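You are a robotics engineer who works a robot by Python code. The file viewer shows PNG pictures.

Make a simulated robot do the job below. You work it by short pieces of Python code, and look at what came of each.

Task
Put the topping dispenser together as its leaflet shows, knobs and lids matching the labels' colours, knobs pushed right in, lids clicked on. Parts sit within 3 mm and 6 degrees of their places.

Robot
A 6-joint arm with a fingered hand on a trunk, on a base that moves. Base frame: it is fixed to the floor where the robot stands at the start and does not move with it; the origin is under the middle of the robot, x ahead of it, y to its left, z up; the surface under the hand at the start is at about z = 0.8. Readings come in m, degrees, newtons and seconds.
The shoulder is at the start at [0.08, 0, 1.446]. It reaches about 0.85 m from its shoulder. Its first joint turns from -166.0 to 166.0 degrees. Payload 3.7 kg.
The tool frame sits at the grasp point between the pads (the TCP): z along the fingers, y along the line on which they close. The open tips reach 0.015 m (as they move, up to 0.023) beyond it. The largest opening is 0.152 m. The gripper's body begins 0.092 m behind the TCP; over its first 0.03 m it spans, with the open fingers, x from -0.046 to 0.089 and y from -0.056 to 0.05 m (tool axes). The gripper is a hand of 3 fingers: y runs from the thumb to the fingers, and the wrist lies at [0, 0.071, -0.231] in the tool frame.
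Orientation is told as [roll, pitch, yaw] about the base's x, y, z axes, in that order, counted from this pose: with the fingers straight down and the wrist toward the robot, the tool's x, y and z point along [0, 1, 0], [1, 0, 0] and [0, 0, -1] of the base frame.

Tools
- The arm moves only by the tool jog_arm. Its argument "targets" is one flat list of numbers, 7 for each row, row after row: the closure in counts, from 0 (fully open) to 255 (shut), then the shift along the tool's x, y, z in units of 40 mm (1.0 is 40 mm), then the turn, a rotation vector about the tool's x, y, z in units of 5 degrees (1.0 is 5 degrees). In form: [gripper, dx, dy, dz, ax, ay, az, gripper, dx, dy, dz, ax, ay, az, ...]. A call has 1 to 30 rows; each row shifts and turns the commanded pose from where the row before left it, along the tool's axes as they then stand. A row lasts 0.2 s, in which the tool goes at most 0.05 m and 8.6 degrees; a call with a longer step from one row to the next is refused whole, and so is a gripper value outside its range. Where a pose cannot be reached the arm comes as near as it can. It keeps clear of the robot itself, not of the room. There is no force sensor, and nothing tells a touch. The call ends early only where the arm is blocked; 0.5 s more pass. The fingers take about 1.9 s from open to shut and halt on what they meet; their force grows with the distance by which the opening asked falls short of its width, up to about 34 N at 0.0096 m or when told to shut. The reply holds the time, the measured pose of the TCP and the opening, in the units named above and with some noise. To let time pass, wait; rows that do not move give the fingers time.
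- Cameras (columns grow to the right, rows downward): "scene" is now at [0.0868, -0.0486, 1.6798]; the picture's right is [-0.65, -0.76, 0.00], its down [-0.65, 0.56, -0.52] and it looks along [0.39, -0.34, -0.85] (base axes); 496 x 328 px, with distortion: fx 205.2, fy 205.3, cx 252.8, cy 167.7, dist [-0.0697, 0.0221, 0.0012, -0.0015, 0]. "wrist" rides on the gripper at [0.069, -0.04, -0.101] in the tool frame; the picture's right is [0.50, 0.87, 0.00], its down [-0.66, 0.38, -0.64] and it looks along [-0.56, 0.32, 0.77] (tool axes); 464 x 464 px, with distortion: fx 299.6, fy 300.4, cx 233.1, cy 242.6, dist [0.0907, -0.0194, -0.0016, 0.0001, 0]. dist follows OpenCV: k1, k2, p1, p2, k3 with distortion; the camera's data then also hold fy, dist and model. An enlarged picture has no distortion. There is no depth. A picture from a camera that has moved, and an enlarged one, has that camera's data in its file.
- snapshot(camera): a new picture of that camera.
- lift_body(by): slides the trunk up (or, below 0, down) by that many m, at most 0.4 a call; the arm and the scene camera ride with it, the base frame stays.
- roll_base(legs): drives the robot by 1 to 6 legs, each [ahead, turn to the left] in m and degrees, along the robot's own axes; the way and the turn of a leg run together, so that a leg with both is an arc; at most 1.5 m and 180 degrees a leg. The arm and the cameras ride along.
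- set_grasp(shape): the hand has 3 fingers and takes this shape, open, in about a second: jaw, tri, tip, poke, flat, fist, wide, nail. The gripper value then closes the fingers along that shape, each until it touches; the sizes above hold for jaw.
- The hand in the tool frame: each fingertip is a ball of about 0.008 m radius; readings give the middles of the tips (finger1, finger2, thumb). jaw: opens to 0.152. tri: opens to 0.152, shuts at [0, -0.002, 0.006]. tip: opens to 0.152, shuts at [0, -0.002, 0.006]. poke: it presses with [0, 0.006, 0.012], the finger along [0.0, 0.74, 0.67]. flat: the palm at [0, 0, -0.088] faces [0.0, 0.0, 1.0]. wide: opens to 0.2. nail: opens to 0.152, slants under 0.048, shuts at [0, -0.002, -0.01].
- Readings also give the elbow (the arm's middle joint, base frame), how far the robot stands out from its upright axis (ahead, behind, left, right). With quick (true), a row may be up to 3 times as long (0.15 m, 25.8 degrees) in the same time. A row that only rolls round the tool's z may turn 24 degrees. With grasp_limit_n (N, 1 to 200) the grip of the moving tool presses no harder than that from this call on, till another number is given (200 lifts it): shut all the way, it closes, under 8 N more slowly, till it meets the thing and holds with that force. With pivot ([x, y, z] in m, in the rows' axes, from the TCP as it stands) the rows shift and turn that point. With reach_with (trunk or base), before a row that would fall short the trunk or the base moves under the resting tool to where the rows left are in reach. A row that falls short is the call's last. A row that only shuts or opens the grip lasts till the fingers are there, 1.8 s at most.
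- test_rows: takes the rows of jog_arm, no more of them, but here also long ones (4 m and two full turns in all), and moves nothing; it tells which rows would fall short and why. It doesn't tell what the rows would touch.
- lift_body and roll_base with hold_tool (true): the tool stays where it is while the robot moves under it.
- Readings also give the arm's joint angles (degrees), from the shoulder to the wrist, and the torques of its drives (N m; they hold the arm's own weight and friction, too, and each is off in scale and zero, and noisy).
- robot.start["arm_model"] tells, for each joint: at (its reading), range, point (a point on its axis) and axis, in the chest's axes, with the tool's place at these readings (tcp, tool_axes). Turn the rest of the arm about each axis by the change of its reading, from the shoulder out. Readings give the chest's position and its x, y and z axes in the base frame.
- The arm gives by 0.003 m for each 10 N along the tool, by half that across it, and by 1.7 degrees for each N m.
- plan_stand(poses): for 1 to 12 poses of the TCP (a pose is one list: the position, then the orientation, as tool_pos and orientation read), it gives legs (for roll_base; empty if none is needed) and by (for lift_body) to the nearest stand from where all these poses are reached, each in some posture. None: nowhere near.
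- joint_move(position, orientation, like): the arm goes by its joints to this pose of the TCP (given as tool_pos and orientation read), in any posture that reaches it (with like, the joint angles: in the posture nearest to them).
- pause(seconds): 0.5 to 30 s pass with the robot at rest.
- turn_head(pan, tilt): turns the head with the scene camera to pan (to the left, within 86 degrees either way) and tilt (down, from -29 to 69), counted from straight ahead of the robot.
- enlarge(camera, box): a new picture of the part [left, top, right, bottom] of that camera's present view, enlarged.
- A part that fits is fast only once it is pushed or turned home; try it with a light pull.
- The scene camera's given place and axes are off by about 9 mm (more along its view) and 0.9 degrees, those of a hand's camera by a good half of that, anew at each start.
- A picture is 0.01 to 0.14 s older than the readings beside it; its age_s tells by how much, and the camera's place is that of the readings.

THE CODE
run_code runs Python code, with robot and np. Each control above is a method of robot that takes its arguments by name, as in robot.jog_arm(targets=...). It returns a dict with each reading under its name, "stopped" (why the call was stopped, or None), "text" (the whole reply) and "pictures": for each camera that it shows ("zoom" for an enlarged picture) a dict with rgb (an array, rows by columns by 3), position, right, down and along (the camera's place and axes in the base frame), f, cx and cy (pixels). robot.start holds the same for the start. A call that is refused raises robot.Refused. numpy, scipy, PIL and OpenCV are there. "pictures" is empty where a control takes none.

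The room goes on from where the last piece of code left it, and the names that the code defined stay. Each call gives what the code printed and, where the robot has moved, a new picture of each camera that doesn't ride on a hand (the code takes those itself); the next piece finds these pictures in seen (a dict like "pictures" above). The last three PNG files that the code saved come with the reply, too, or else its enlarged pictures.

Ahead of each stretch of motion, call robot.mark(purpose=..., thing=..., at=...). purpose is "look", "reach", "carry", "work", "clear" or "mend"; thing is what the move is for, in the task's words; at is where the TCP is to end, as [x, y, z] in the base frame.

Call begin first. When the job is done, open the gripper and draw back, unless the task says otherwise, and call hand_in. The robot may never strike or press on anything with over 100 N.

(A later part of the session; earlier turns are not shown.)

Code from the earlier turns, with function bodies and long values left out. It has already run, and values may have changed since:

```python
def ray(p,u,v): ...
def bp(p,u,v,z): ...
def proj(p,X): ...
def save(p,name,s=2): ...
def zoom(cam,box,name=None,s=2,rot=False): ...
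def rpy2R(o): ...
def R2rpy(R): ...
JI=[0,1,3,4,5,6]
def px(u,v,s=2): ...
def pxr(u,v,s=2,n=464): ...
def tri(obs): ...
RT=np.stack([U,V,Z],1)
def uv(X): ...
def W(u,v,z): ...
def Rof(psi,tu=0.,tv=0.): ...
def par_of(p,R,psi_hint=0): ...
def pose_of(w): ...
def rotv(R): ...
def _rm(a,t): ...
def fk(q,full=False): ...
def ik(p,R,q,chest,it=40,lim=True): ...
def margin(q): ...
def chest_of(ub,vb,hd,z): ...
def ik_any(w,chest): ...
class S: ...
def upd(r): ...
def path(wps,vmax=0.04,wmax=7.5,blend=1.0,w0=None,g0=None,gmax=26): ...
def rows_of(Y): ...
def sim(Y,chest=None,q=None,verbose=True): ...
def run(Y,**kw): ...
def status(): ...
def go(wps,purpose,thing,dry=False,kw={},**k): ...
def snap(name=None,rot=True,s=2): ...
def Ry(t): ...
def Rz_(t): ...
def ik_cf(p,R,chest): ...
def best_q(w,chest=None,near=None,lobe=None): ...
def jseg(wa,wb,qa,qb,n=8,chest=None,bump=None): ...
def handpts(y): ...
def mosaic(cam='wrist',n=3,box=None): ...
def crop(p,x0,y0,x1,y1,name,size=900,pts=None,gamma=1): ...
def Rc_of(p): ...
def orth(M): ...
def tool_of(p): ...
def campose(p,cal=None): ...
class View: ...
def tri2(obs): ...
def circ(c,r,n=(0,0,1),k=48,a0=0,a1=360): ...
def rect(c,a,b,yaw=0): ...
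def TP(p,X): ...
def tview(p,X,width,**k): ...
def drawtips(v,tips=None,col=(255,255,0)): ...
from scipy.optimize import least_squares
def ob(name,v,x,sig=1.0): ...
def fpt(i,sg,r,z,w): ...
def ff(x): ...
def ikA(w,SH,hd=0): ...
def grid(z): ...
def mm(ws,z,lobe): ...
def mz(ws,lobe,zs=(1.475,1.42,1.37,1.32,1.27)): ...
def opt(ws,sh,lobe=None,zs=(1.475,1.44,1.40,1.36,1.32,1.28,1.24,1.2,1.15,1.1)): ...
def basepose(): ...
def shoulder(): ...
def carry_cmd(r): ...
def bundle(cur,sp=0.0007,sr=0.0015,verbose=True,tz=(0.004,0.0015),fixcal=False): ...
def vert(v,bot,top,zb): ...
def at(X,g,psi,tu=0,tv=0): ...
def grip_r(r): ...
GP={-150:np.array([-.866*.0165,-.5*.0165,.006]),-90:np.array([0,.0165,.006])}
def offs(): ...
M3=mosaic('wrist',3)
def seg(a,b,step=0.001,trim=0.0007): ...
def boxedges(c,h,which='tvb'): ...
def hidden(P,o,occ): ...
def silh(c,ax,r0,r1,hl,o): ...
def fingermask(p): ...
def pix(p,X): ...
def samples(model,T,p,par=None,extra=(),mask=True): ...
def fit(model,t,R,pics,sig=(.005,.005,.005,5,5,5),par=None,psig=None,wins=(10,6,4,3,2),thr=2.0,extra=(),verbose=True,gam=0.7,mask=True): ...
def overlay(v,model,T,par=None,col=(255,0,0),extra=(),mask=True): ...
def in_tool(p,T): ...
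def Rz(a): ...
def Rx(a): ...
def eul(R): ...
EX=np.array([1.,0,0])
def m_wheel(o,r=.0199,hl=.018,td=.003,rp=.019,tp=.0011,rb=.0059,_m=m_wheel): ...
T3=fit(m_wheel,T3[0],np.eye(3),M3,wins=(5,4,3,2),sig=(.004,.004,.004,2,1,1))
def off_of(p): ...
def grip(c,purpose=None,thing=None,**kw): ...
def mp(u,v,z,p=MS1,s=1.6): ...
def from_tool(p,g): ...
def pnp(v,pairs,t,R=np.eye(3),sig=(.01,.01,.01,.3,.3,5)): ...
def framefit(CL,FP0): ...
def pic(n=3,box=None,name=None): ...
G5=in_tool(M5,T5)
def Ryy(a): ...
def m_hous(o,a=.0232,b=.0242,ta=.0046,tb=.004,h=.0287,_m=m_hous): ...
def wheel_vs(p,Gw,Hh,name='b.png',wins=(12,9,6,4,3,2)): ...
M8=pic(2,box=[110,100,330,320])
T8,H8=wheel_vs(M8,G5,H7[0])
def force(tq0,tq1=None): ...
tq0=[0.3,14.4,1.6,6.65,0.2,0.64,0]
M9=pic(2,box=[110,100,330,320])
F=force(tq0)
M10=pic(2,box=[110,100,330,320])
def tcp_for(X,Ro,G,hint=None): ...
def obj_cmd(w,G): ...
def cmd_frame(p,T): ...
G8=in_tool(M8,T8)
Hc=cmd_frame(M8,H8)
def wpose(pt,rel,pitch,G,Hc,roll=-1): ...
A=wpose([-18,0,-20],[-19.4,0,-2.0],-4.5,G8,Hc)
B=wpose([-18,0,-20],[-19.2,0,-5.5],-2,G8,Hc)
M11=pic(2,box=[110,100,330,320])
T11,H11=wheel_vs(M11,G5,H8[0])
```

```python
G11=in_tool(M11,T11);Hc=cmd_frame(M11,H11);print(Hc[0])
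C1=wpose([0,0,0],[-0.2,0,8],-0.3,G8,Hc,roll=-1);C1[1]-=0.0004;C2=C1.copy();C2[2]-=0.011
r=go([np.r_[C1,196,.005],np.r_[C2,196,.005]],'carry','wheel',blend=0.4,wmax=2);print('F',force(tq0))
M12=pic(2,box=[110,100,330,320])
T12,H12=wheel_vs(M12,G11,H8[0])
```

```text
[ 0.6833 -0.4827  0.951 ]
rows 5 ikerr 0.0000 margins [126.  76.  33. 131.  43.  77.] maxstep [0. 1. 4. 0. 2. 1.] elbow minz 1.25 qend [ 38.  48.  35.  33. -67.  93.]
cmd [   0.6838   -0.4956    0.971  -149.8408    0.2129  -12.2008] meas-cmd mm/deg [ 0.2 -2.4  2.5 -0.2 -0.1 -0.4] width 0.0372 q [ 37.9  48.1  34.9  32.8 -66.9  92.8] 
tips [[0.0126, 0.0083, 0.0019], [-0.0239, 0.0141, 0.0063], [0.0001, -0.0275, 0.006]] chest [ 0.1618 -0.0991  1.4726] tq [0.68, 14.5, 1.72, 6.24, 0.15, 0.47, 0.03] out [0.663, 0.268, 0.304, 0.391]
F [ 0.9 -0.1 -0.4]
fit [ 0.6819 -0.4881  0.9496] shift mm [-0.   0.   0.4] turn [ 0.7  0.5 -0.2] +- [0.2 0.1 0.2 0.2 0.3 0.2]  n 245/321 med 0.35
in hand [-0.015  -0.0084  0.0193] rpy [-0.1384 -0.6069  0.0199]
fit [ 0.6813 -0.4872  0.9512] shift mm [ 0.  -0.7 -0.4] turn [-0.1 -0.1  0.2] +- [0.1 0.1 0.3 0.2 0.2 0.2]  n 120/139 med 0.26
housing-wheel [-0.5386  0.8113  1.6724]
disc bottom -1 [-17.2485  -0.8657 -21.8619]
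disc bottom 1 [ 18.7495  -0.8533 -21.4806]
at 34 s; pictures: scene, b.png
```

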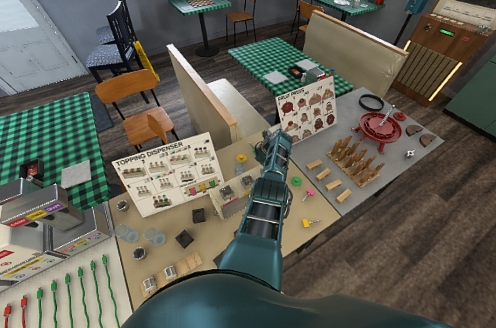

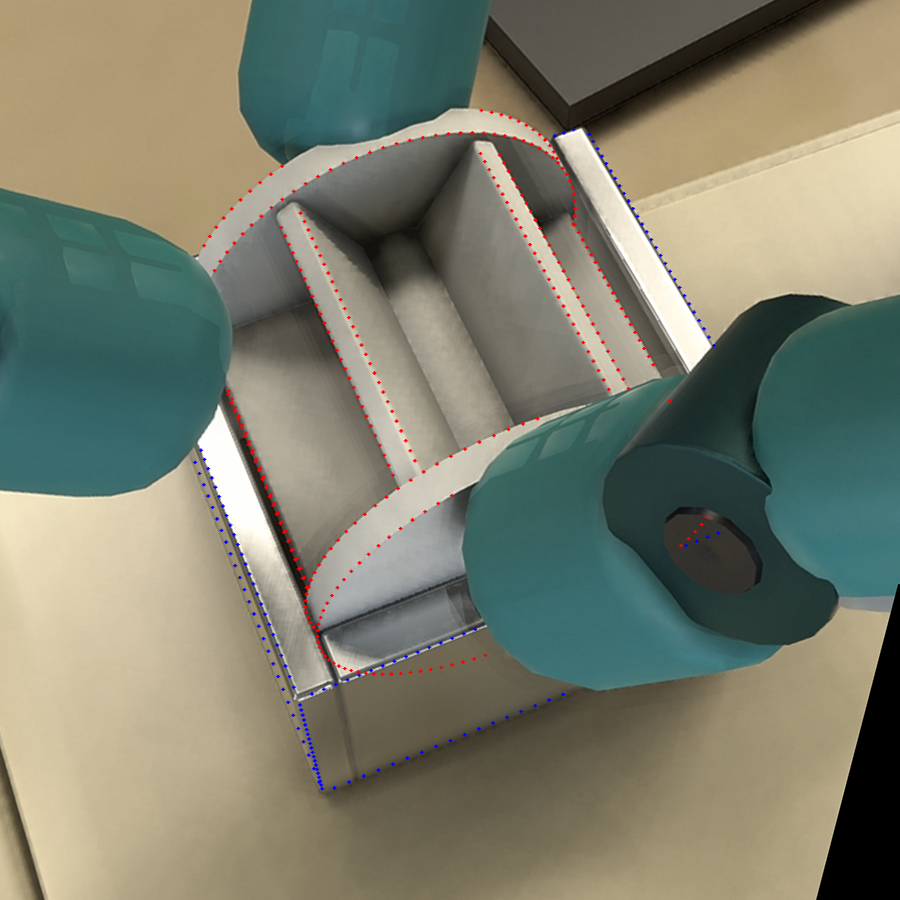

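```python
r=grip(160,'clear','wheel')
Ma=pic(2,box=[110,100,330,320])
ex2=[('box',H12[0]+[s*.0209,0,-.0145],[.0023,.0242,.0145]) for s in(1,-1)]+[('box',H12[0]+[0,s*.0222,-.0145],[.0232,.002,.0145]) for s in(1,-1)]
Ha=fit(m_hous,H12[0],np.eye(3),Ma,wins=(10,7,5,4,3,2),sig=(.002,.002,.001,.2,.2,.5),extra=[('cyl',H12[0]-[0,0,.008],EX,.0205,.0185)])
Ta=fit(m_wheel,Ha[0]-[0,0,.008],np.eye(3),Ma,wins=(10,7,5,4,3,2),sig=(.001,.001,.002,10,1,1),extra=ex2);print((Ta[0]-Ha[0])*1e3)
overlay(View(Ma,Ta[0],0.09),m_wheel,Ta,extra=ex2).save('b.png')
W2c=cmd_frame(M3,T3)[0];W1c=W2c+[0,.0846,0];W0c=W2c+[0,.1693,0]
g=at(W1c+[0,0,.013],GP[-150],-150,0,15);pre=g+[0,0,.033,0,0,0]
wps=[np.r_[S.w[:2],1.0,S.w[3:],155,.025],[0.62,-0.27,1.015,-147,0,-3,150],[0.55,-0.05,0.96,-145,0,10,150],np.r_[g[:2]+[0,-.01],0.915,-148,0,15,150],np.r_[pre,150,.02]]
Y=go(wps,'reach','wheel',dry=True)
assert abs((Ta[0]-Ha[0])[2]+.008)<.003
r=go(wps,'reach','wheel')
M13=pic(2,box=[90,90,380,380],name='a.png')
T13=fit(m_wheel,*from_tool(M13,((RT.T@Rof(*S.w[3:])).T@(W1c-S.w[:3]),(RT.T@Rof(*S.w[3:])).T)),M13,wins=(20,14,10,6,4,3,2),sig=(.004,.004,.004,.5,.5,.5))
T13=fit(m_wheel,T13[0],np.eye(3),M13,wins=(5,4,3,2),sig=(.004,.004,.004,1,1,1));print(cmd_frame(M13,T13)[0]-W1c)
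overlay(View(M13,T13[0],0.09),m_wheel,T13).save('c.png')
```

```text
cmd [   0.6838   -0.4956    0.971  -149.8408    0.2129  -12.2008] meas-cmd mm/deg [ 0.4 -2.1  2.9 -0.2 -0.1 -0.4] width 0.0552 q [ 37.8  48.1  35.1  32.7 -67.   92.9] 
tips [[0.0309, 0.0182, 0.0065], [-0.0324, 0.0185, 0.0059], [0.0, -0.0362, 0.0057]] chest [ 0.1619 -0.099   1.4726] tq [0.41, 14.69, 1.97, 6.4, 0.22, 0.51, 0.03] out [0.663, 0.268, 0.304, 0.4]
fit [ 0.6813 -0.4872  0.951 ] shift mm [-0.1  0.1 -0.2] turn [0.1 0.  0.1] +- [0.1 0.1 0.2 0.2 0.2 0.1]  n 203/300 med 0.42
fit [ 0.6817 -0.4874  0.9419] shift mm [ 0.5 -0.2 -1.1] turn [-0.3 -0.5  0.1] +- [0.2 0.1 0.3 0.2 0.3 0.1]  n 303/363 med 0.32
[ 0.4672 -0.2248 -9.1004]
rows 20 ikerr 0.0000 margins [126.  57.  32. 130.  19.  12.] maxstep [ 7.  6. 12.  2.  8.  5.] elbow minz 1.13 qend [-23.  -8.  97.  27. -46. 160.]
rows 20 ikerr 0.0000 margins [126.  57.  32. 130.  19.  12.] maxstep [ 7.  6. 12.  2.  8.  5.] elbow minz 1.13 qend [-23.  -8.  97.  27. -46. 160.]
cmd [   0.5395    0.0561    0.8763 -150.        0.       15.    ] meas-cmd mm/deg [-1.2 -2.7 -1.2  0.2 -0.2 -0.5] width 0.0611 q [-23.1  -8.2  97.   26.7 -46.5 160.1] 
tips [[0.0343, 0.0203, 0.0063], [-0.0342, 0.0186, 0.0054], [0.0001, -0.0386, 0.0053]] chest [ 0.1617 -0.0988  1.4726] tq [0.38, 3.67, 1.79, 6.89, 0.24, 1.04, 0.04] out [0.463, 0.268, 0.304, 0.304]
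fit [0.5391 0.0684 0.828 ] shift mm [ 1.9 -1.3  0.3] turn [ 0.3 -0.4 -0.2] +- [0.1 0.1 0.2 0.3 0.2 0.2]  n 438/456 med 0.27
fit [0.5391 0.0685 0.828 ] shift mm [0. 0. 0.] turn [ 0.  -0.4 -0.1] +- [0.1 0.1 0.2 0.3 0.2 0.2]  n 439/456 med 0.21
[ 0.0019 -0.0013  0.0003]
at 40 s; pictures: scene, b.png, a.png, c.png
```

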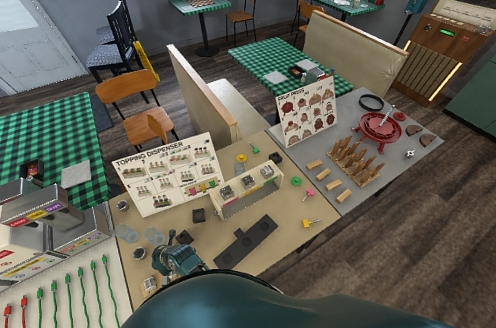

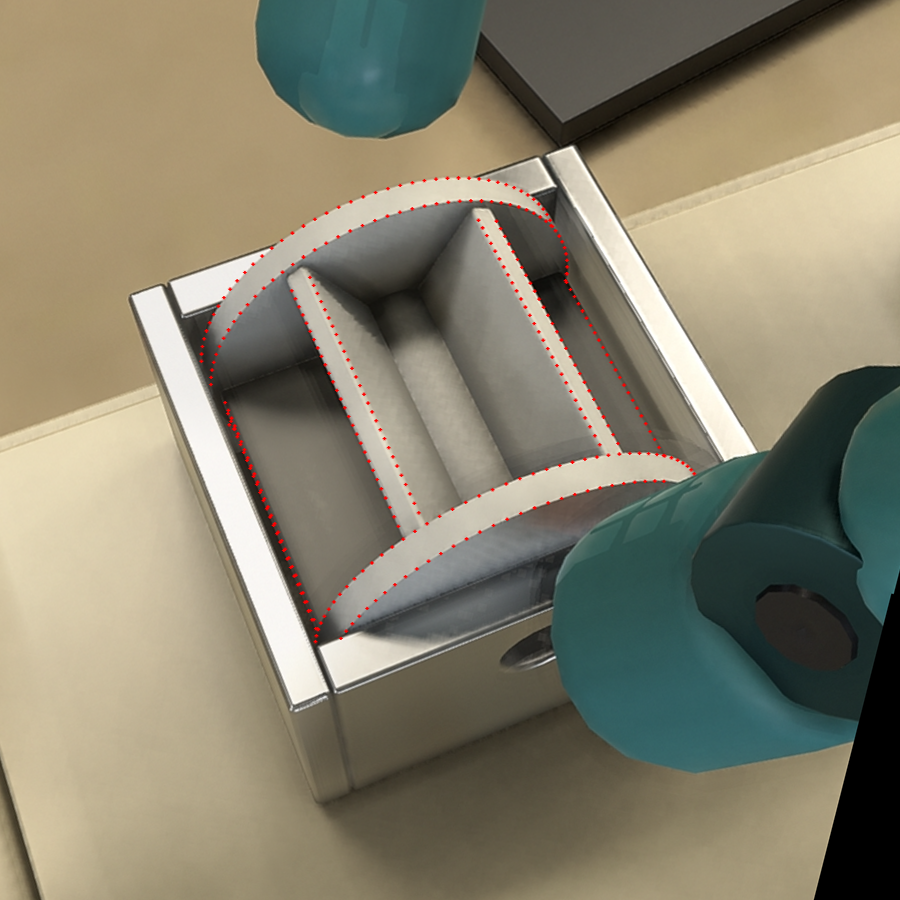

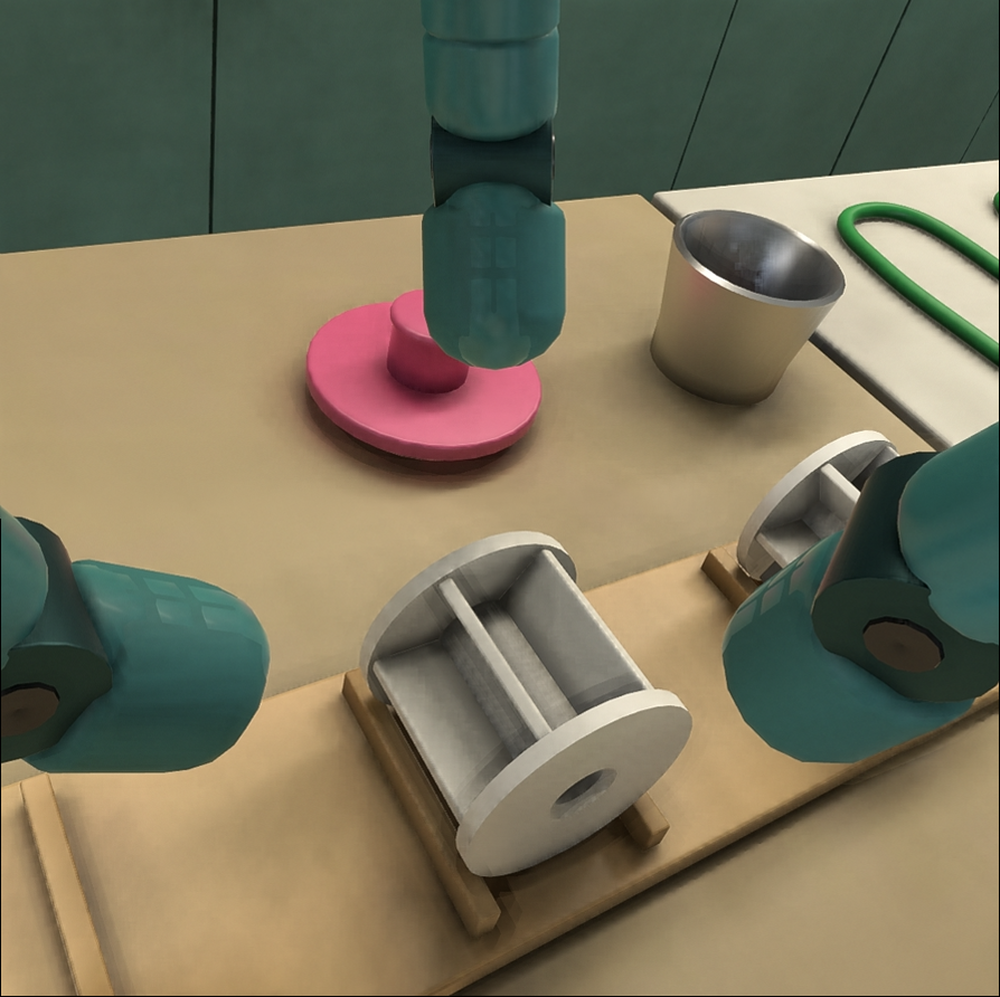

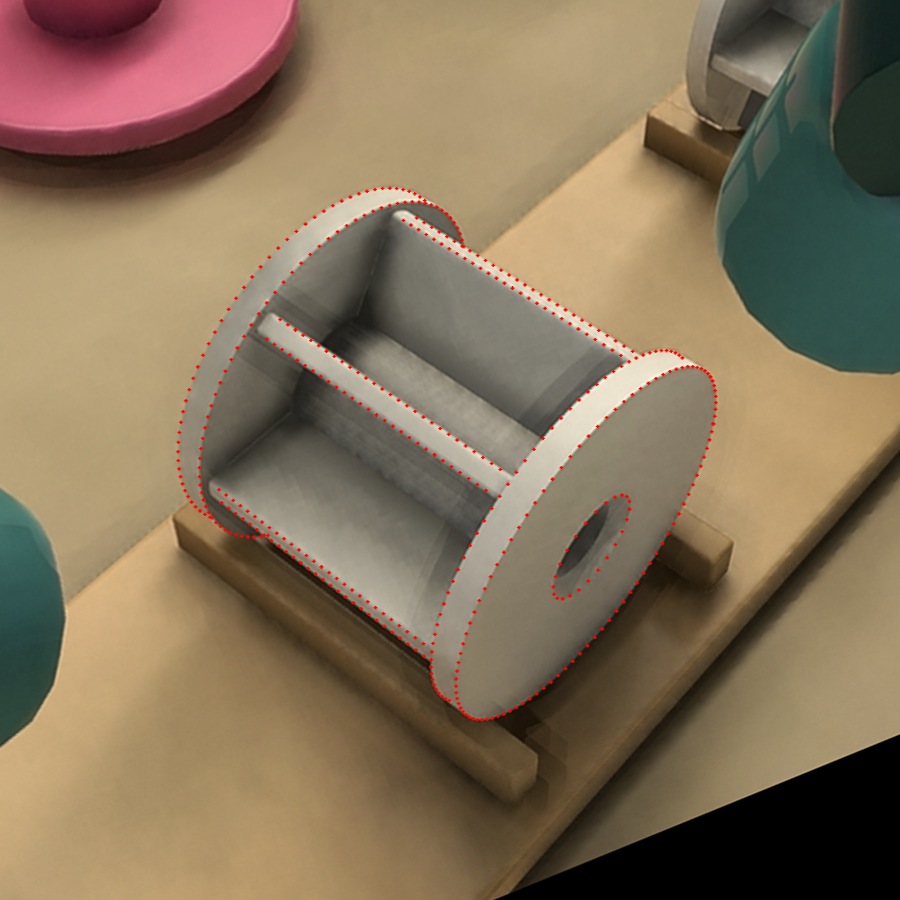

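```python
W1c=cmd_frame(M13,T13)[0]
g=at(W1c+[0,0,.0135],GP[-150],-150,0,15)
r=go([np.r_[g+[0,0,.015,0,0,0],153,0.018],np.r_[g,156,0.012]],'reach','wheel',blend=0.5)
r=grip(196,grasp_limit_n=10)
M14=pic(2,box=[110,100,330,320])
Rg=RT.T@Rof(*S.w[3:]);Gn=(Rg.T@(W1c-S.w[:3]),Rg.T)
T14=fit(m_wheel,*from_tool(M14,Gn),M14,wins=(16,12,8,6,4,3,2),sig=(.003,.003,.003,1,2,2));G14=in_tool(M14,T14);print(G14[0],Gn[0],eul(T14[1]))
drawtips(overlay(View(M14,T14[0],0.09),m_wheel,T14)).save('a.png')
Hc0=(Hc[0]+[0,.21,0],np.eye(3))
pl=wpose([-18,0,-20],[-17,0,9],-4.5,G14,Hc0,roll=0);print(pl)
wps=[np.r_[S.w+[0,0,.03,0,0,0],196,.02],[0.56,0.0,0.96,-146,0,14,196],[0.63,-0.17,1.01,-148,2,14,196],np.r_[pl+[0,.015,.012,0,0,0],196],np.r_[pl,196,.015]]
Y=go(wps,'carry','wheel',dry=True);print(Y[:,:3].round(3))
```

```text
rows 4 ikerr 0.0000 margins [141.  58.  51. 133.  70.  13.] maxstep [0. 1. 3. 2. 2. 2.] elbow minz 1.13 qend [-23.  -7.  89.  31. -40. 155.]
cmd [   0.5414    0.0547    0.8441 -150.        0.       15.    ] meas-cmd mm/deg [-0.3 -2.5 -0.4  0.2 -0.2 -0.5] width 0.0594 q [-22.6  -6.8  88.8  30.7 -40.7 154.6] 
tips [[0.0322, 0.0195, 0.0055], [-0.033, 0.0194, 0.0063], [0.0006, -0.0384, 0.0059]] chest [ 0.1618 -0.0987  1.4726] tq [0.21, 4.04, 1.44, 6.08, 0.21, 1.01, -0.02] out [0.465, 0.268, 0.304, 0.304]
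cmd [   0.5414    0.0547    0.8441 -150.        0.       15.    ] meas-cmd mm/deg [-0.3 -2.3 -0.1  0.2 -0.1 -0.6] width 0.0379 q [-22.7  -6.8  88.8  30.7 -40.7 154.6] 
tips [[0.0116, 0.0068, 0.0012], [-0.0245, 0.0137, 0.0053], [-0.0001, -0.0269, 0.0058]] chest [ 0.1618 -0.0987  1.4726] tq [0.71, 3.69, 1.93, 6.25, 0.14, 0.86, 0.02] out [0.466, 0.268, 0.304, 0.304]
fit [0.54   0.067  0.8295] shift mm [-1.1 -0.9 -0.6] turn [-3.9 -0.3 -0.5] +- [0.1 0.1 0.2 0.2 0.2 0.2]  n 259/320 med 0.26
[-0.0109 -0.005   0.0194] [-0.0113 -0.0065  0.019 ] [-4.3418 -0.2638 -0.2672]
[   0.6828   -0.2903    0.9958 -148.8204    3.8816   18.917 ]
rows 16 ikerr 0.0000 margins [132.  58.  34. 110.  25.  15.] maxstep [ 7.  5. 10.  3.  8.  5.] elbow minz 1.13 qend [ 32.  31.  67.  54. -88. 119.]
[[ 0.541  0.055  0.844]
 [ 0.541  0.055  0.849]
 [ 0.542  0.054  0.862]
 [ 0.545  0.045  0.887]
 [ 0.551  0.028  0.916]
 [ 0.558  0.006  0.945]
 [ 0.569 -0.021  0.965]
 [ 0.582 -0.054  0.976]
 [ 0.596 -0.087  0.986]
 [ 0.61  -0.121  0.996]
 [ 0.624 -0.155  1.005]
 [ 0.639 -0.188  1.009]
 [ 0.656 -0.222  1.009]
 [ 0.672 -0.254  1.008]
 [ 0.681 -0.278  1.003]
 [ 0.683 -0.288  0.998]
 [ 0.683 -0.29   0.996]]
at 42 s; pictures: scene, a.png
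```

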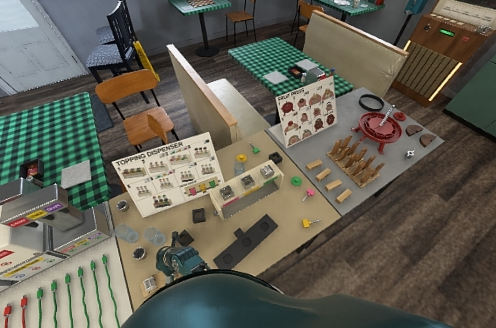

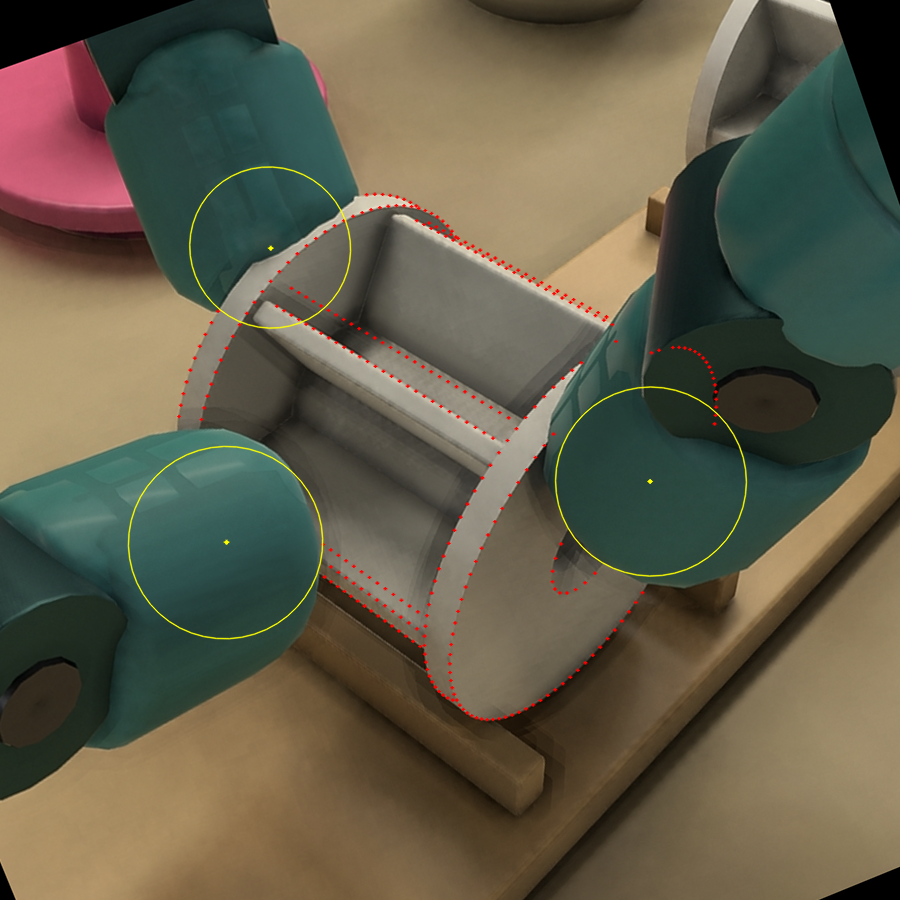

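```python
T14=fit(m_wheel,T14[0],Rx(1),M14,wins=(5,4,3,2),sig=(.003,.003,.003,2,2,2));G14=in_tool(M14,T14);print(eul(T14[1]))
pl=wpose([-18,0,-20],[-17,0,9],-4.5,G14,Hc0,roll=0);print(pl)
wps=[np.r_[S.w+[0,0,.03,0,0,0],196,.02],[0.56,0.0,0.965,-146,0,14,196],[0.63,-0.17,1.015,-148,2,14,196],np.r_[pl+[0,.015,.012,0,0,0],196],np.r_[pl,196,.015]]
r=go(wps,'carry','wheel');tq0=S.r['joint torques']
M15=pic(2,box=[110,100,330,320],name='a.png')
Hg=from_tool(M15,((RT.T@Rof(*S.w[3:])).T@(Hc0[0]-S.w[:3]),np.eye(3)))[0];Hg[2]=.9515
T15,H15=wheel_vs(M15,G14,Hg,wins=(6,4,3,2))
```

```text
fit [0.54   0.0669 0.8295] shift mm [-0.  -0.1 -0.1] turn [ 0.9 -0.2 -0.2] +- [0.1 0.1 0.1 0.2 0.2 0.2]  n 269/310 med 0.20
[ 1.8725 -0.2425 -0.1709]
[   0.6827   -0.2885    0.9977 -149.1868    4.022    12.6987]
rows 16 ikerr 0.0000 margins [135.  58.  33. 116.  24.  14.] maxstep [7. 5. 8. 3. 8. 4.] elbow minz 1.13 qend [ 29.  28.  75.  48. -87. 121.]
cmd [   0.6827   -0.2885    0.9977 -149.1868    4.022    12.6987] meas-cmd mm/deg [-1.2 -0.8  0.1 -0.1 -0.3 -0.3] width 0.0376 q [ 29.3  27.4  75.6  47.9 -86.9 121. ] 
tips [[0.0135, 0.0071, 0.0017], [-0.0239, 0.0136, 0.0055], [-0.0001, -0.0269, 0.0058]] chest [ 0.1617 -0.099   1.4726] tq [0.01, 10.89, 1.34, 6.61, 0.45, 0.67, 0.16] out [0.637, 0.268, 0.304, 0.304]
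fit [ 0.6802 -0.276   0.9816] shift mm [ 0.1 -0.1 -0.4] turn [-0.9  0.2 -0.1] +- [0.1 0.1 0.2 0.2 0.2 0.1]  n 258/291 med 0.21
in hand [-0.0106 -0.0049  0.0198] rpy [-1.2884 -4.0684 -0.0766]
fit [ 0.6821 -0.2778  0.9517] shift mm [ 1.5 -1.7  0.2] turn [-0.  -0.1  0.4] +- [0.1 0.2 0.5 0.2 0.2 0.2]  n 139/261 med 0.71
housing-wheel [  1.8798  -1.7986 -29.8841]
disc bottom -1 [-18.4164   1.371    8.6624]
disc bottom 1 [17.4929  1.323  11.2166]
at 46 s; pictures: scene, a.png, b.png
```

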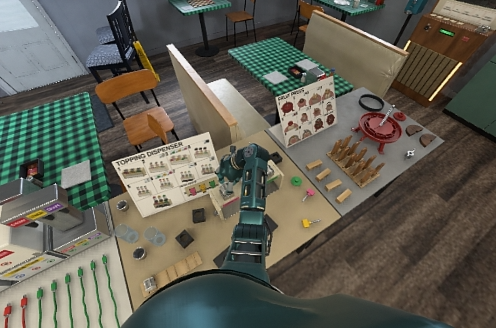

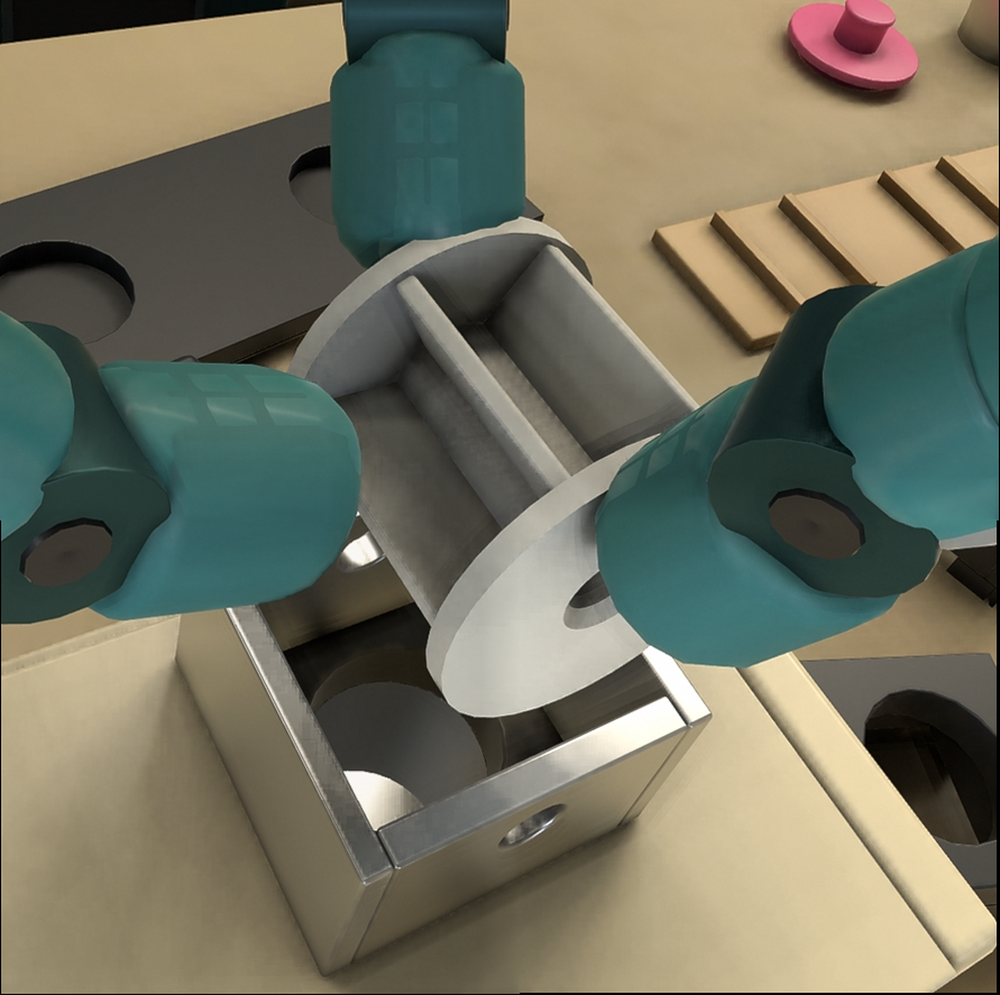

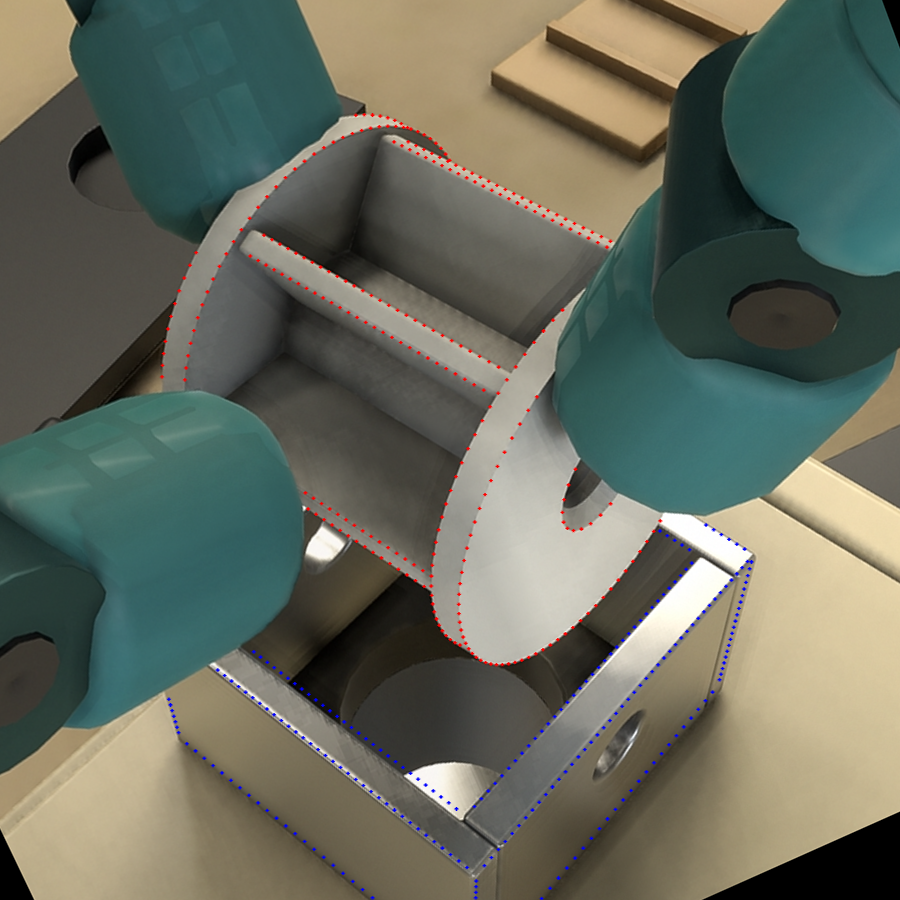

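```python
ex=[('cyl',T15[0],T15[1][:,0],.0205,.0185)]
v=View(M15,H15[0]-[0,0,.012],0.08,size=1100).save('a.png')
Hb=fit(m_hous,Ha[0],np.eye(3),Ma,wins=(4,3,2,2),sig=(.001,.001,.0001,.2,.2,.5),extra=[('cyl',Ta[0],EX,.0205,.0185)],par=[.0232,.0242,.0046,.004,.0287],psig=[.001]*5)
overlay(View(Ma,Ha[0]-[0,0,.008],0.08,size=1100),m_hous,Hb,col=(0,0,255),extra=[('cyl',Ta[0],EX,.0205,.0185)]).save('b.png')
```

```text
fit [ 0.6812 -0.4871  0.951 ] shift mm [-0.  0.  0.] turn [ 0.1 -0.   0.1] +- [0.1 0.  0.1 0.2 0.2 0.1] [23.25 24.2   4.72  4.15 28.6 ] n 206/285 med 0.46
at 46 s; pictures: a.png, b.png
```

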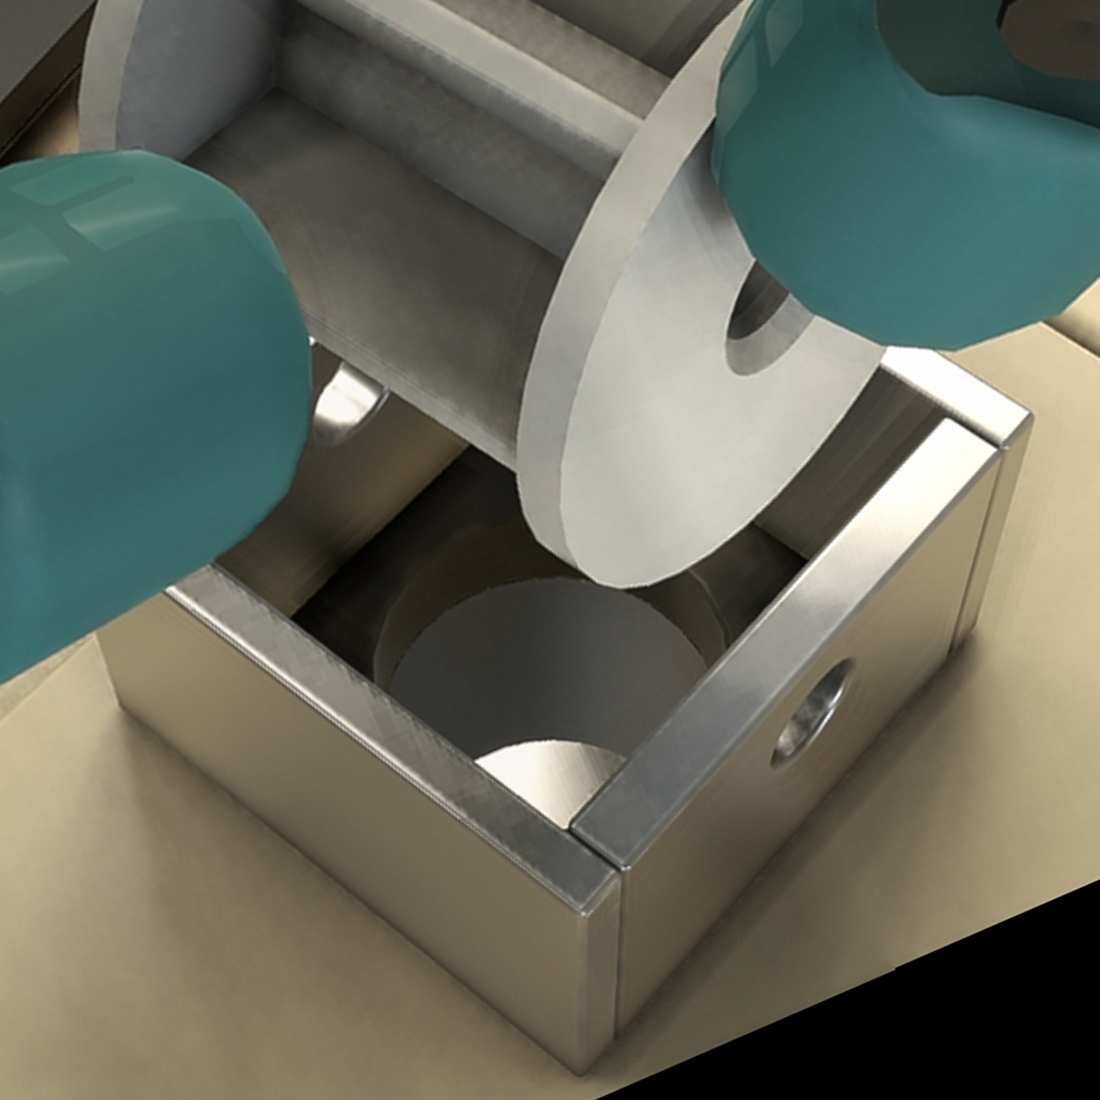

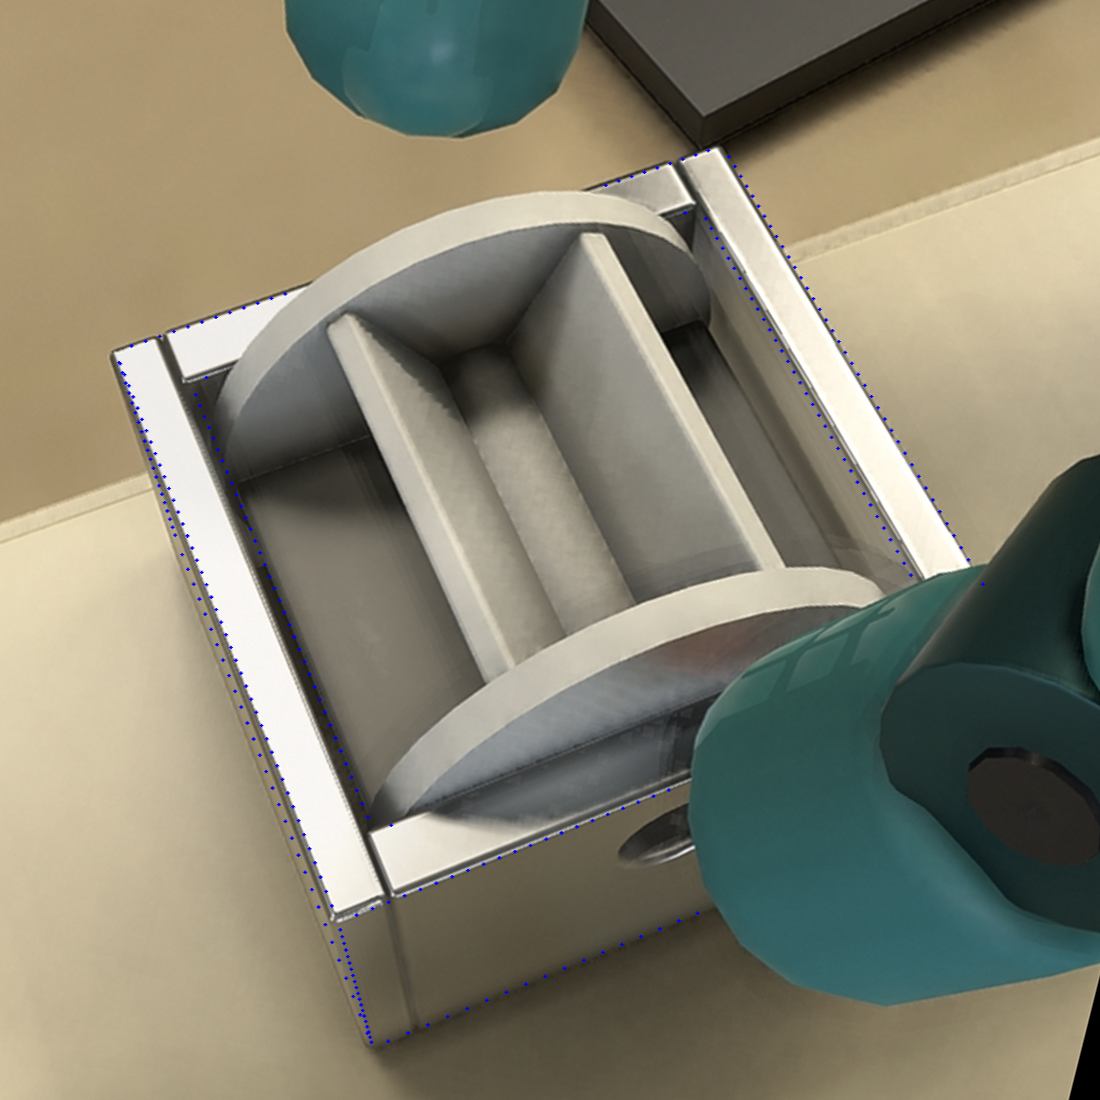

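```python
def hous_clicks(v,pairs,t,b=.0245,free=True):
    def f(x):
        a,ta,tb,h,zh=x[4:];P=np.array([eval(s,{},dict(a=a,b=b,ta=ta,tb=tb,h=h,zh=zh)) for s,_ in pairs])
        return np.r_[(v.pr(x[:3]+P@Rz(np.degrees(x[3])).T)-np.array([c for _,c in pairs])).ravel()/2,(x[4:]-[.0235,.0047,.004,.029,.0085])/(.001 if free else .0002),x[3]/.005,(x[2]-.951)/.0015]
    s=least_squares(f,np.r_[t,0,.0235,.0047,.004,.029,.0085],x_scale=.001);print(s.x*1e3,(s.fun[:2*len(pairs)]*2).round());return s.x[:3],Rz(np.degrees(s.x[3]))
H15c=hous_clicks(v,[('a,-b,0',(584,914)),('a,-b,-h',(583,1078)),('a,b,0',(1033,413)),('a,b,-h',(972,633)),('-a,-b,-h',(119,707)),('a-ta,tb-b,0',(570,829)),('a-ta,b-tb,0',(945,417)),('a,0,-zh',(813,712))],H15[0])
print((H15c[0]-T15[0])*1e3,eul(H15c[1]))
```

```text
[ 681.441  -277.1749  950.4589    1.2038   23.7022    4.6013    3.9489   30.2993    8.6843] [ 2.  1. -2.  2.  1.  3. -2. -3.  0. -1. -0. -2.  2. -1. -1. -0.]
[  1.2516  -1.1747 -31.0985] [0.    0.    0.069]
at 46 s; pictures: none, as the robot has not moved
```

```python
def m_hous(o,a=.0236,b=.0245,ta=.0046,tb=.004,h=.030,_m=m_hous): return _m(o,a,b,ta,tb,h)
def insert_wheel(G,Hc,roll,zend=-1.5):
    P=[wpose([-18,0,-20],[-17,0,2],-4.5,G,Hc,roll),wpose([-18,0,-20],[-17.2,0,-1.4],-4.5,G,Hc,roll),wpose([-18,0,-20],[-19.6,0,-2.4],-4.5,G,Hc,roll),wpose([-18,0,-20],[-19.4,0,-6.5],-2,G,Hc,roll)]
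    tq=S.r['joint torques']
    go([np.r_[P[0],196,.006],np.r_[P[1],196,.003],np.r_[P[2],196,.002],np.r_[P[3],196,.003]],'carry','wheel',blend=0.25,wmax=2);F=force(tq);print('F',F)
    if F[2]>2.8: return False
    go([np.r_[wpose([0,0,0],[-.3,0,8],-.3,G,Hc,roll),196,.005],np.r_[wpose([0,0,0],[-.3,0,zend],0,G,Hc,roll),196,.005]],'carry','wheel',blend=0.4,wmax=2);print('F',force(tq));return True
G15=in_tool(M15,T15);Hc0=cmd_frame(M15,H15c);print(Hc0[0],eul(Hc0[1]))
ok=insert_wheel(G15,Hc0,-1)
M16=pic(2,box=[110,100,330,320])
T16,H16=wheel_vs(M16,G15,H15c[0],wins=(6,4,3,2))
```

```text
[ 0.6841 -0.2738  0.9498] [ 0.3757 -0.2202  0.1009]
rows 6 ikerr 0.0000 margins [134.  93.  68. 115.  29.  52.] maxstep [0. 1. 2. 1. 1. 1.] elbow minz 1.18 qend [ 29.  29.  70.  47. -85. 119.]
cmd [   0.6825   -0.2893    0.9806 -149.2515    1.951    12.9858] meas-cmd mm/deg [-1.1 -2.4 -1.2 -0.3 -0.  -0.4] width 0.0376 q [ 29.1  28.6  70.2  47.  -85.1 119.2] 
tips [[0.0113, 0.0071, 0.0016], [-0.0239, 0.0136, 0.0055], [-0.0001, -0.0269, 0.0058]] chest [ 0.1623 -0.099   1.4726] tq [0.19, 10.26, 1.37, 5.68, 0.22, 0.03, 0.0] out [0.641, 0.268, 0.304, 0.304]
F [1.1 0.7 1.9]
rows 5 ikerr 0.0000 margins [135.  93.  62. 117.  30.  53.] maxstep [0. 1. 2. 1. 1. 1.] elbow minz 1.19 qend [ 28.  31.  64.  46. -83. 118.]
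cmd [   0.685    -0.2896    0.965  -149.4659   -0.0176   12.9799] meas-cmd mm/deg [-0.3 -1.7 -0.3 -0.1 -0.3 -0.2] width 0.0371 q [ 28.4  30.8  63.4  46.1 -82.9 117.4] 
tips [[0.0144, 0.0074, 0.0025], [-0.0239, 0.0136, 0.0055], [-0.0001, -0.0269, 0.0058]] chest [ 0.1617 -0.0989  1.4726] tq [-0.05, 11.52, 2.12, 6.62, 0.5, 0.33, 0.02] out [0.648, 0.268, 0.304, 0.304]
F [ 0.1  0.6 -0.4]
fit [ 0.6839 -0.2783  0.9486] shift mm [0.6 0.1 0.1] turn [ 0.7 -0.5  0.3] +- [0.2 0.2 0.2 0.2 0.3 0.2]  n 189/289 med 0.23
in hand [-0.0105 -0.0055  0.0197] rpy [-0.373  -0.6347  0.3062]
fit [ 0.6816 -0.2763  0.9499] shift mm [ 0.1  0.9 -0.6] turn [ 0.  -0.1 -0.3] +- [0.2 0.2 0.4 0.2 0.2 0.2]  n 95/126 med 0.34
housing-wheel [-2.3051  2.0407  1.2173]
disc bottom -1 [-15.4713  -2.2659 -21.415 ]
disc bottom 1 [ 20.526   -2.0735 -21.0162]
at 49 s; pictures: scene, b.png
```

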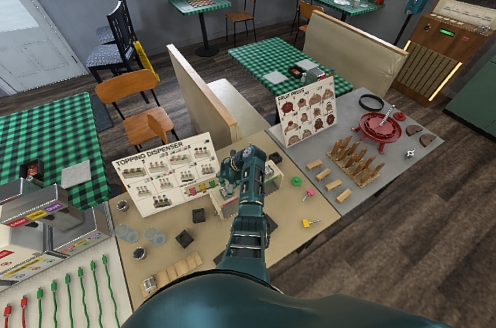

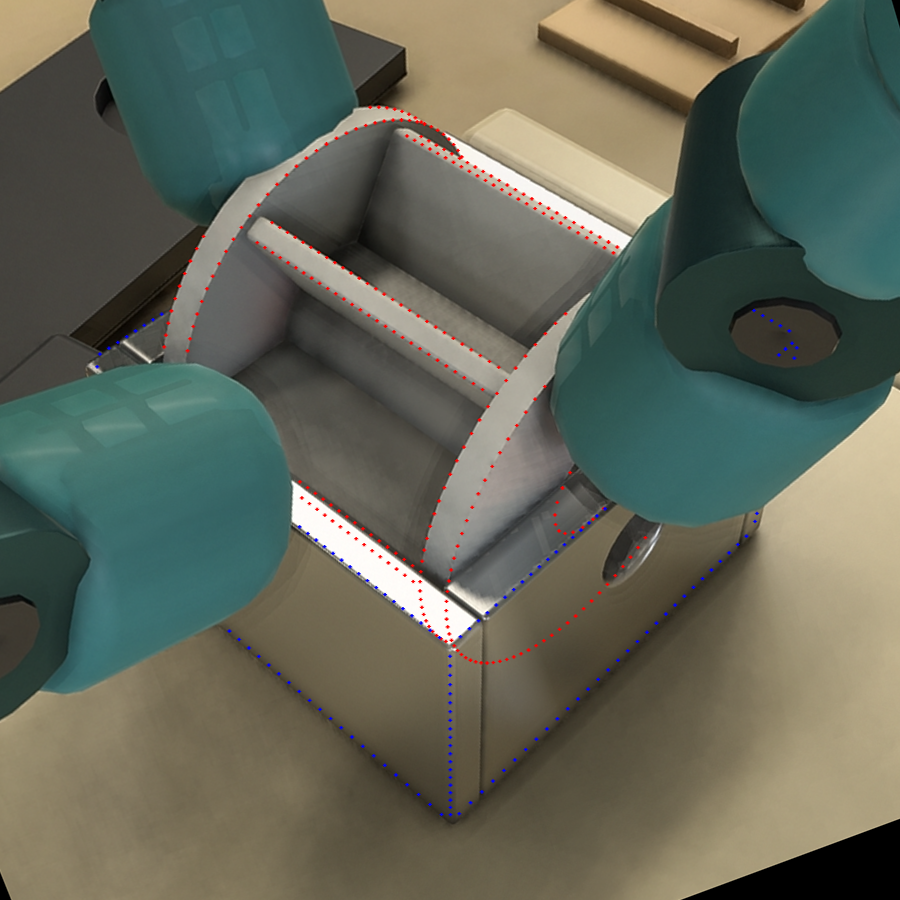

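```python
r=grip(160,'clear','wheel')
Mb=pic(2,box=[110,100,330,320],name='b.png')
W0c=W1c+[0,.0847,0]
g=at(W0c+[0,0,.0135],GP[-90],-90,0,-18);pre=g+[0,0,.033,0,0,0]
wps=[np.r_[S.w[:2],0.995,S.w[3:],155,.025],[0.60,-0.13,1.01,-135,0,5,150],[0.545,0.08,0.96,-103,0,-12,150],np.r_[g[:2]+[0,-.005],0.915,-92,0,-17,150],np.r_[pre,150,.02]]
Y=go(wps,'reach','wheel',dry=True)
for y in Y[::2]: print(y.round(3),handpts(y)[3].round(3))
r=go(wps,'reach','wheel')
M17=pic(2,box=[90,90,380,380],name='a.png')
def guess(p,Xc,Rc=np.eye(3)):
    w=p['S']['w'];R=RT.T@Rof(*w[3:]);return from_tool(p,(R.T@(np.array(Xc)-w[:3]),R.T@Rc))
T17=fit(m_wheel,*guess(M17,W0c),M17,wins=(20,14,10,6,4,3,2),sig=(.004,.004,.004,.5,.5,.5))
T17=fit(m_wheel,T17[0],np.eye(3),M17,wins=(5,4,3,2),sig=(.004,.004,.004,1,1,1));print(cmd_frame(M17,T17)[0]-W0c)
overlay(View(M17,T17[0],0.09),m_wheel,T17).save('c.png')
```

```text
cmd [   0.685    -0.2896    0.965  -149.4659   -0.0176   12.9799] meas-cmd mm/deg [-0.3 -1.8 -0.2 -0.1 -0.1 -0.2] width 0.0568 q [ 28.4  30.7  63.5  46.1 -82.9 117.4] 
tips [[0.0315, 0.018, 0.0051], [-0.0327, 0.018, 0.0063], [0.0007, -0.037, 0.0064]] chest [ 0.1618 -0.0989  1.4726] tq [0.61, 11.66, 1.64, 5.89, 0.51, 0.34, 0.06] out [0.648, 0.268, 0.304, 0.304]
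rows 18 ikerr 0.0000 margins [114.  68.  32. 118.  20.  36.] maxstep [ 9.  6. 10.  4.  4.  3.] elbow minz 1.13 qend [-50.  21.  66.  17. -72. 131.]
[   0.685   -0.29     0.965 -149.466   -0.018   12.98   160.   ] [ 0.755 -0.35   1.055]
[   0.682   -0.284    0.986 -148.971   -0.017   12.707  156.418] [ 0.752 -0.344  1.076]
[   0.652   -0.228    1.001 -143.894   -0.011    9.906  153.074] [ 0.725 -0.277  1.095]
[   0.615   -0.159    1.007 -137.569   -0.003    6.418  150.91 ] [ 0.691 -0.194  1.105]
[   0.589   -0.086    1.    -128.335    0.       1.459  150.   ] [ 0.667 -0.1    1.1  ]
[   0.569   -0.012    0.982 -116.991    0.      -4.567  150.   ] [0.649 0.001 1.082]
[   0.55     0.062    0.963 -105.752    0.     -10.512  150.   ] [0.627 0.1   1.059]
[  0.543   0.134   0.933 -96.356   0.    -15.02  150.   ] [0.616 0.191 1.022]
[  0.541   0.172   0.896 -90.998   0.    -17.501 150.   ] [0.611 0.239 0.98 ]
[  0.541   0.174   0.876 -90.      0.    -18.    150.   ] [0.61  0.244 0.96 ]
rows 18 ikerr 0.0000 margins [114.  68.  32. 118.  20.  36.] maxstep [ 9.  6. 10.  4.  4.  3.] elbow minz 1.13 qend [-50.  21.  66.  17. -72. 131.]
cmd [  0.5414   0.1745   0.8762 -90.       0.     -18.    ] meas-cmd mm/deg [-1.2 -1.2 -0.2 -0.3 -0.5 -0.2] width 0.0615 q [-50.3  21.1  65.5  16.6 -72.1 130.9] 
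tips [[0.0341, 0.02, 0.0057], [-0.0339, 0.0191, 0.0058], [-0.0003, -0.0392, 0.0058]] chest [ 0.1611 -0.0978  1.4729] tq [0.58, 9.12, 1.93, 5.74, 0.03, 0.53, -0.06] out [0.431, 0.268, 0.421, 0.304]
fit [0.54   0.1542 0.8284] shift mm [ 1.4  0.4 -0.9] turn [ 0.5 -0.4  0.3] +- [0.1 0.1 0.2 0.3 0.2 0.2]  n 390/459 med 0.25
fit [0.54   0.1542 0.8284] shift mm [ 0.  0. -0.] turn [ 0.4 -0.   0.1] +- [0.1 0.1 0.2 0.3 0.2 0.2]  n 391/459 med 0.21
[ 0.0014  0.0004 -0.0009]
at 54 s; pictures: scene, b.png, a.png, c.png
```

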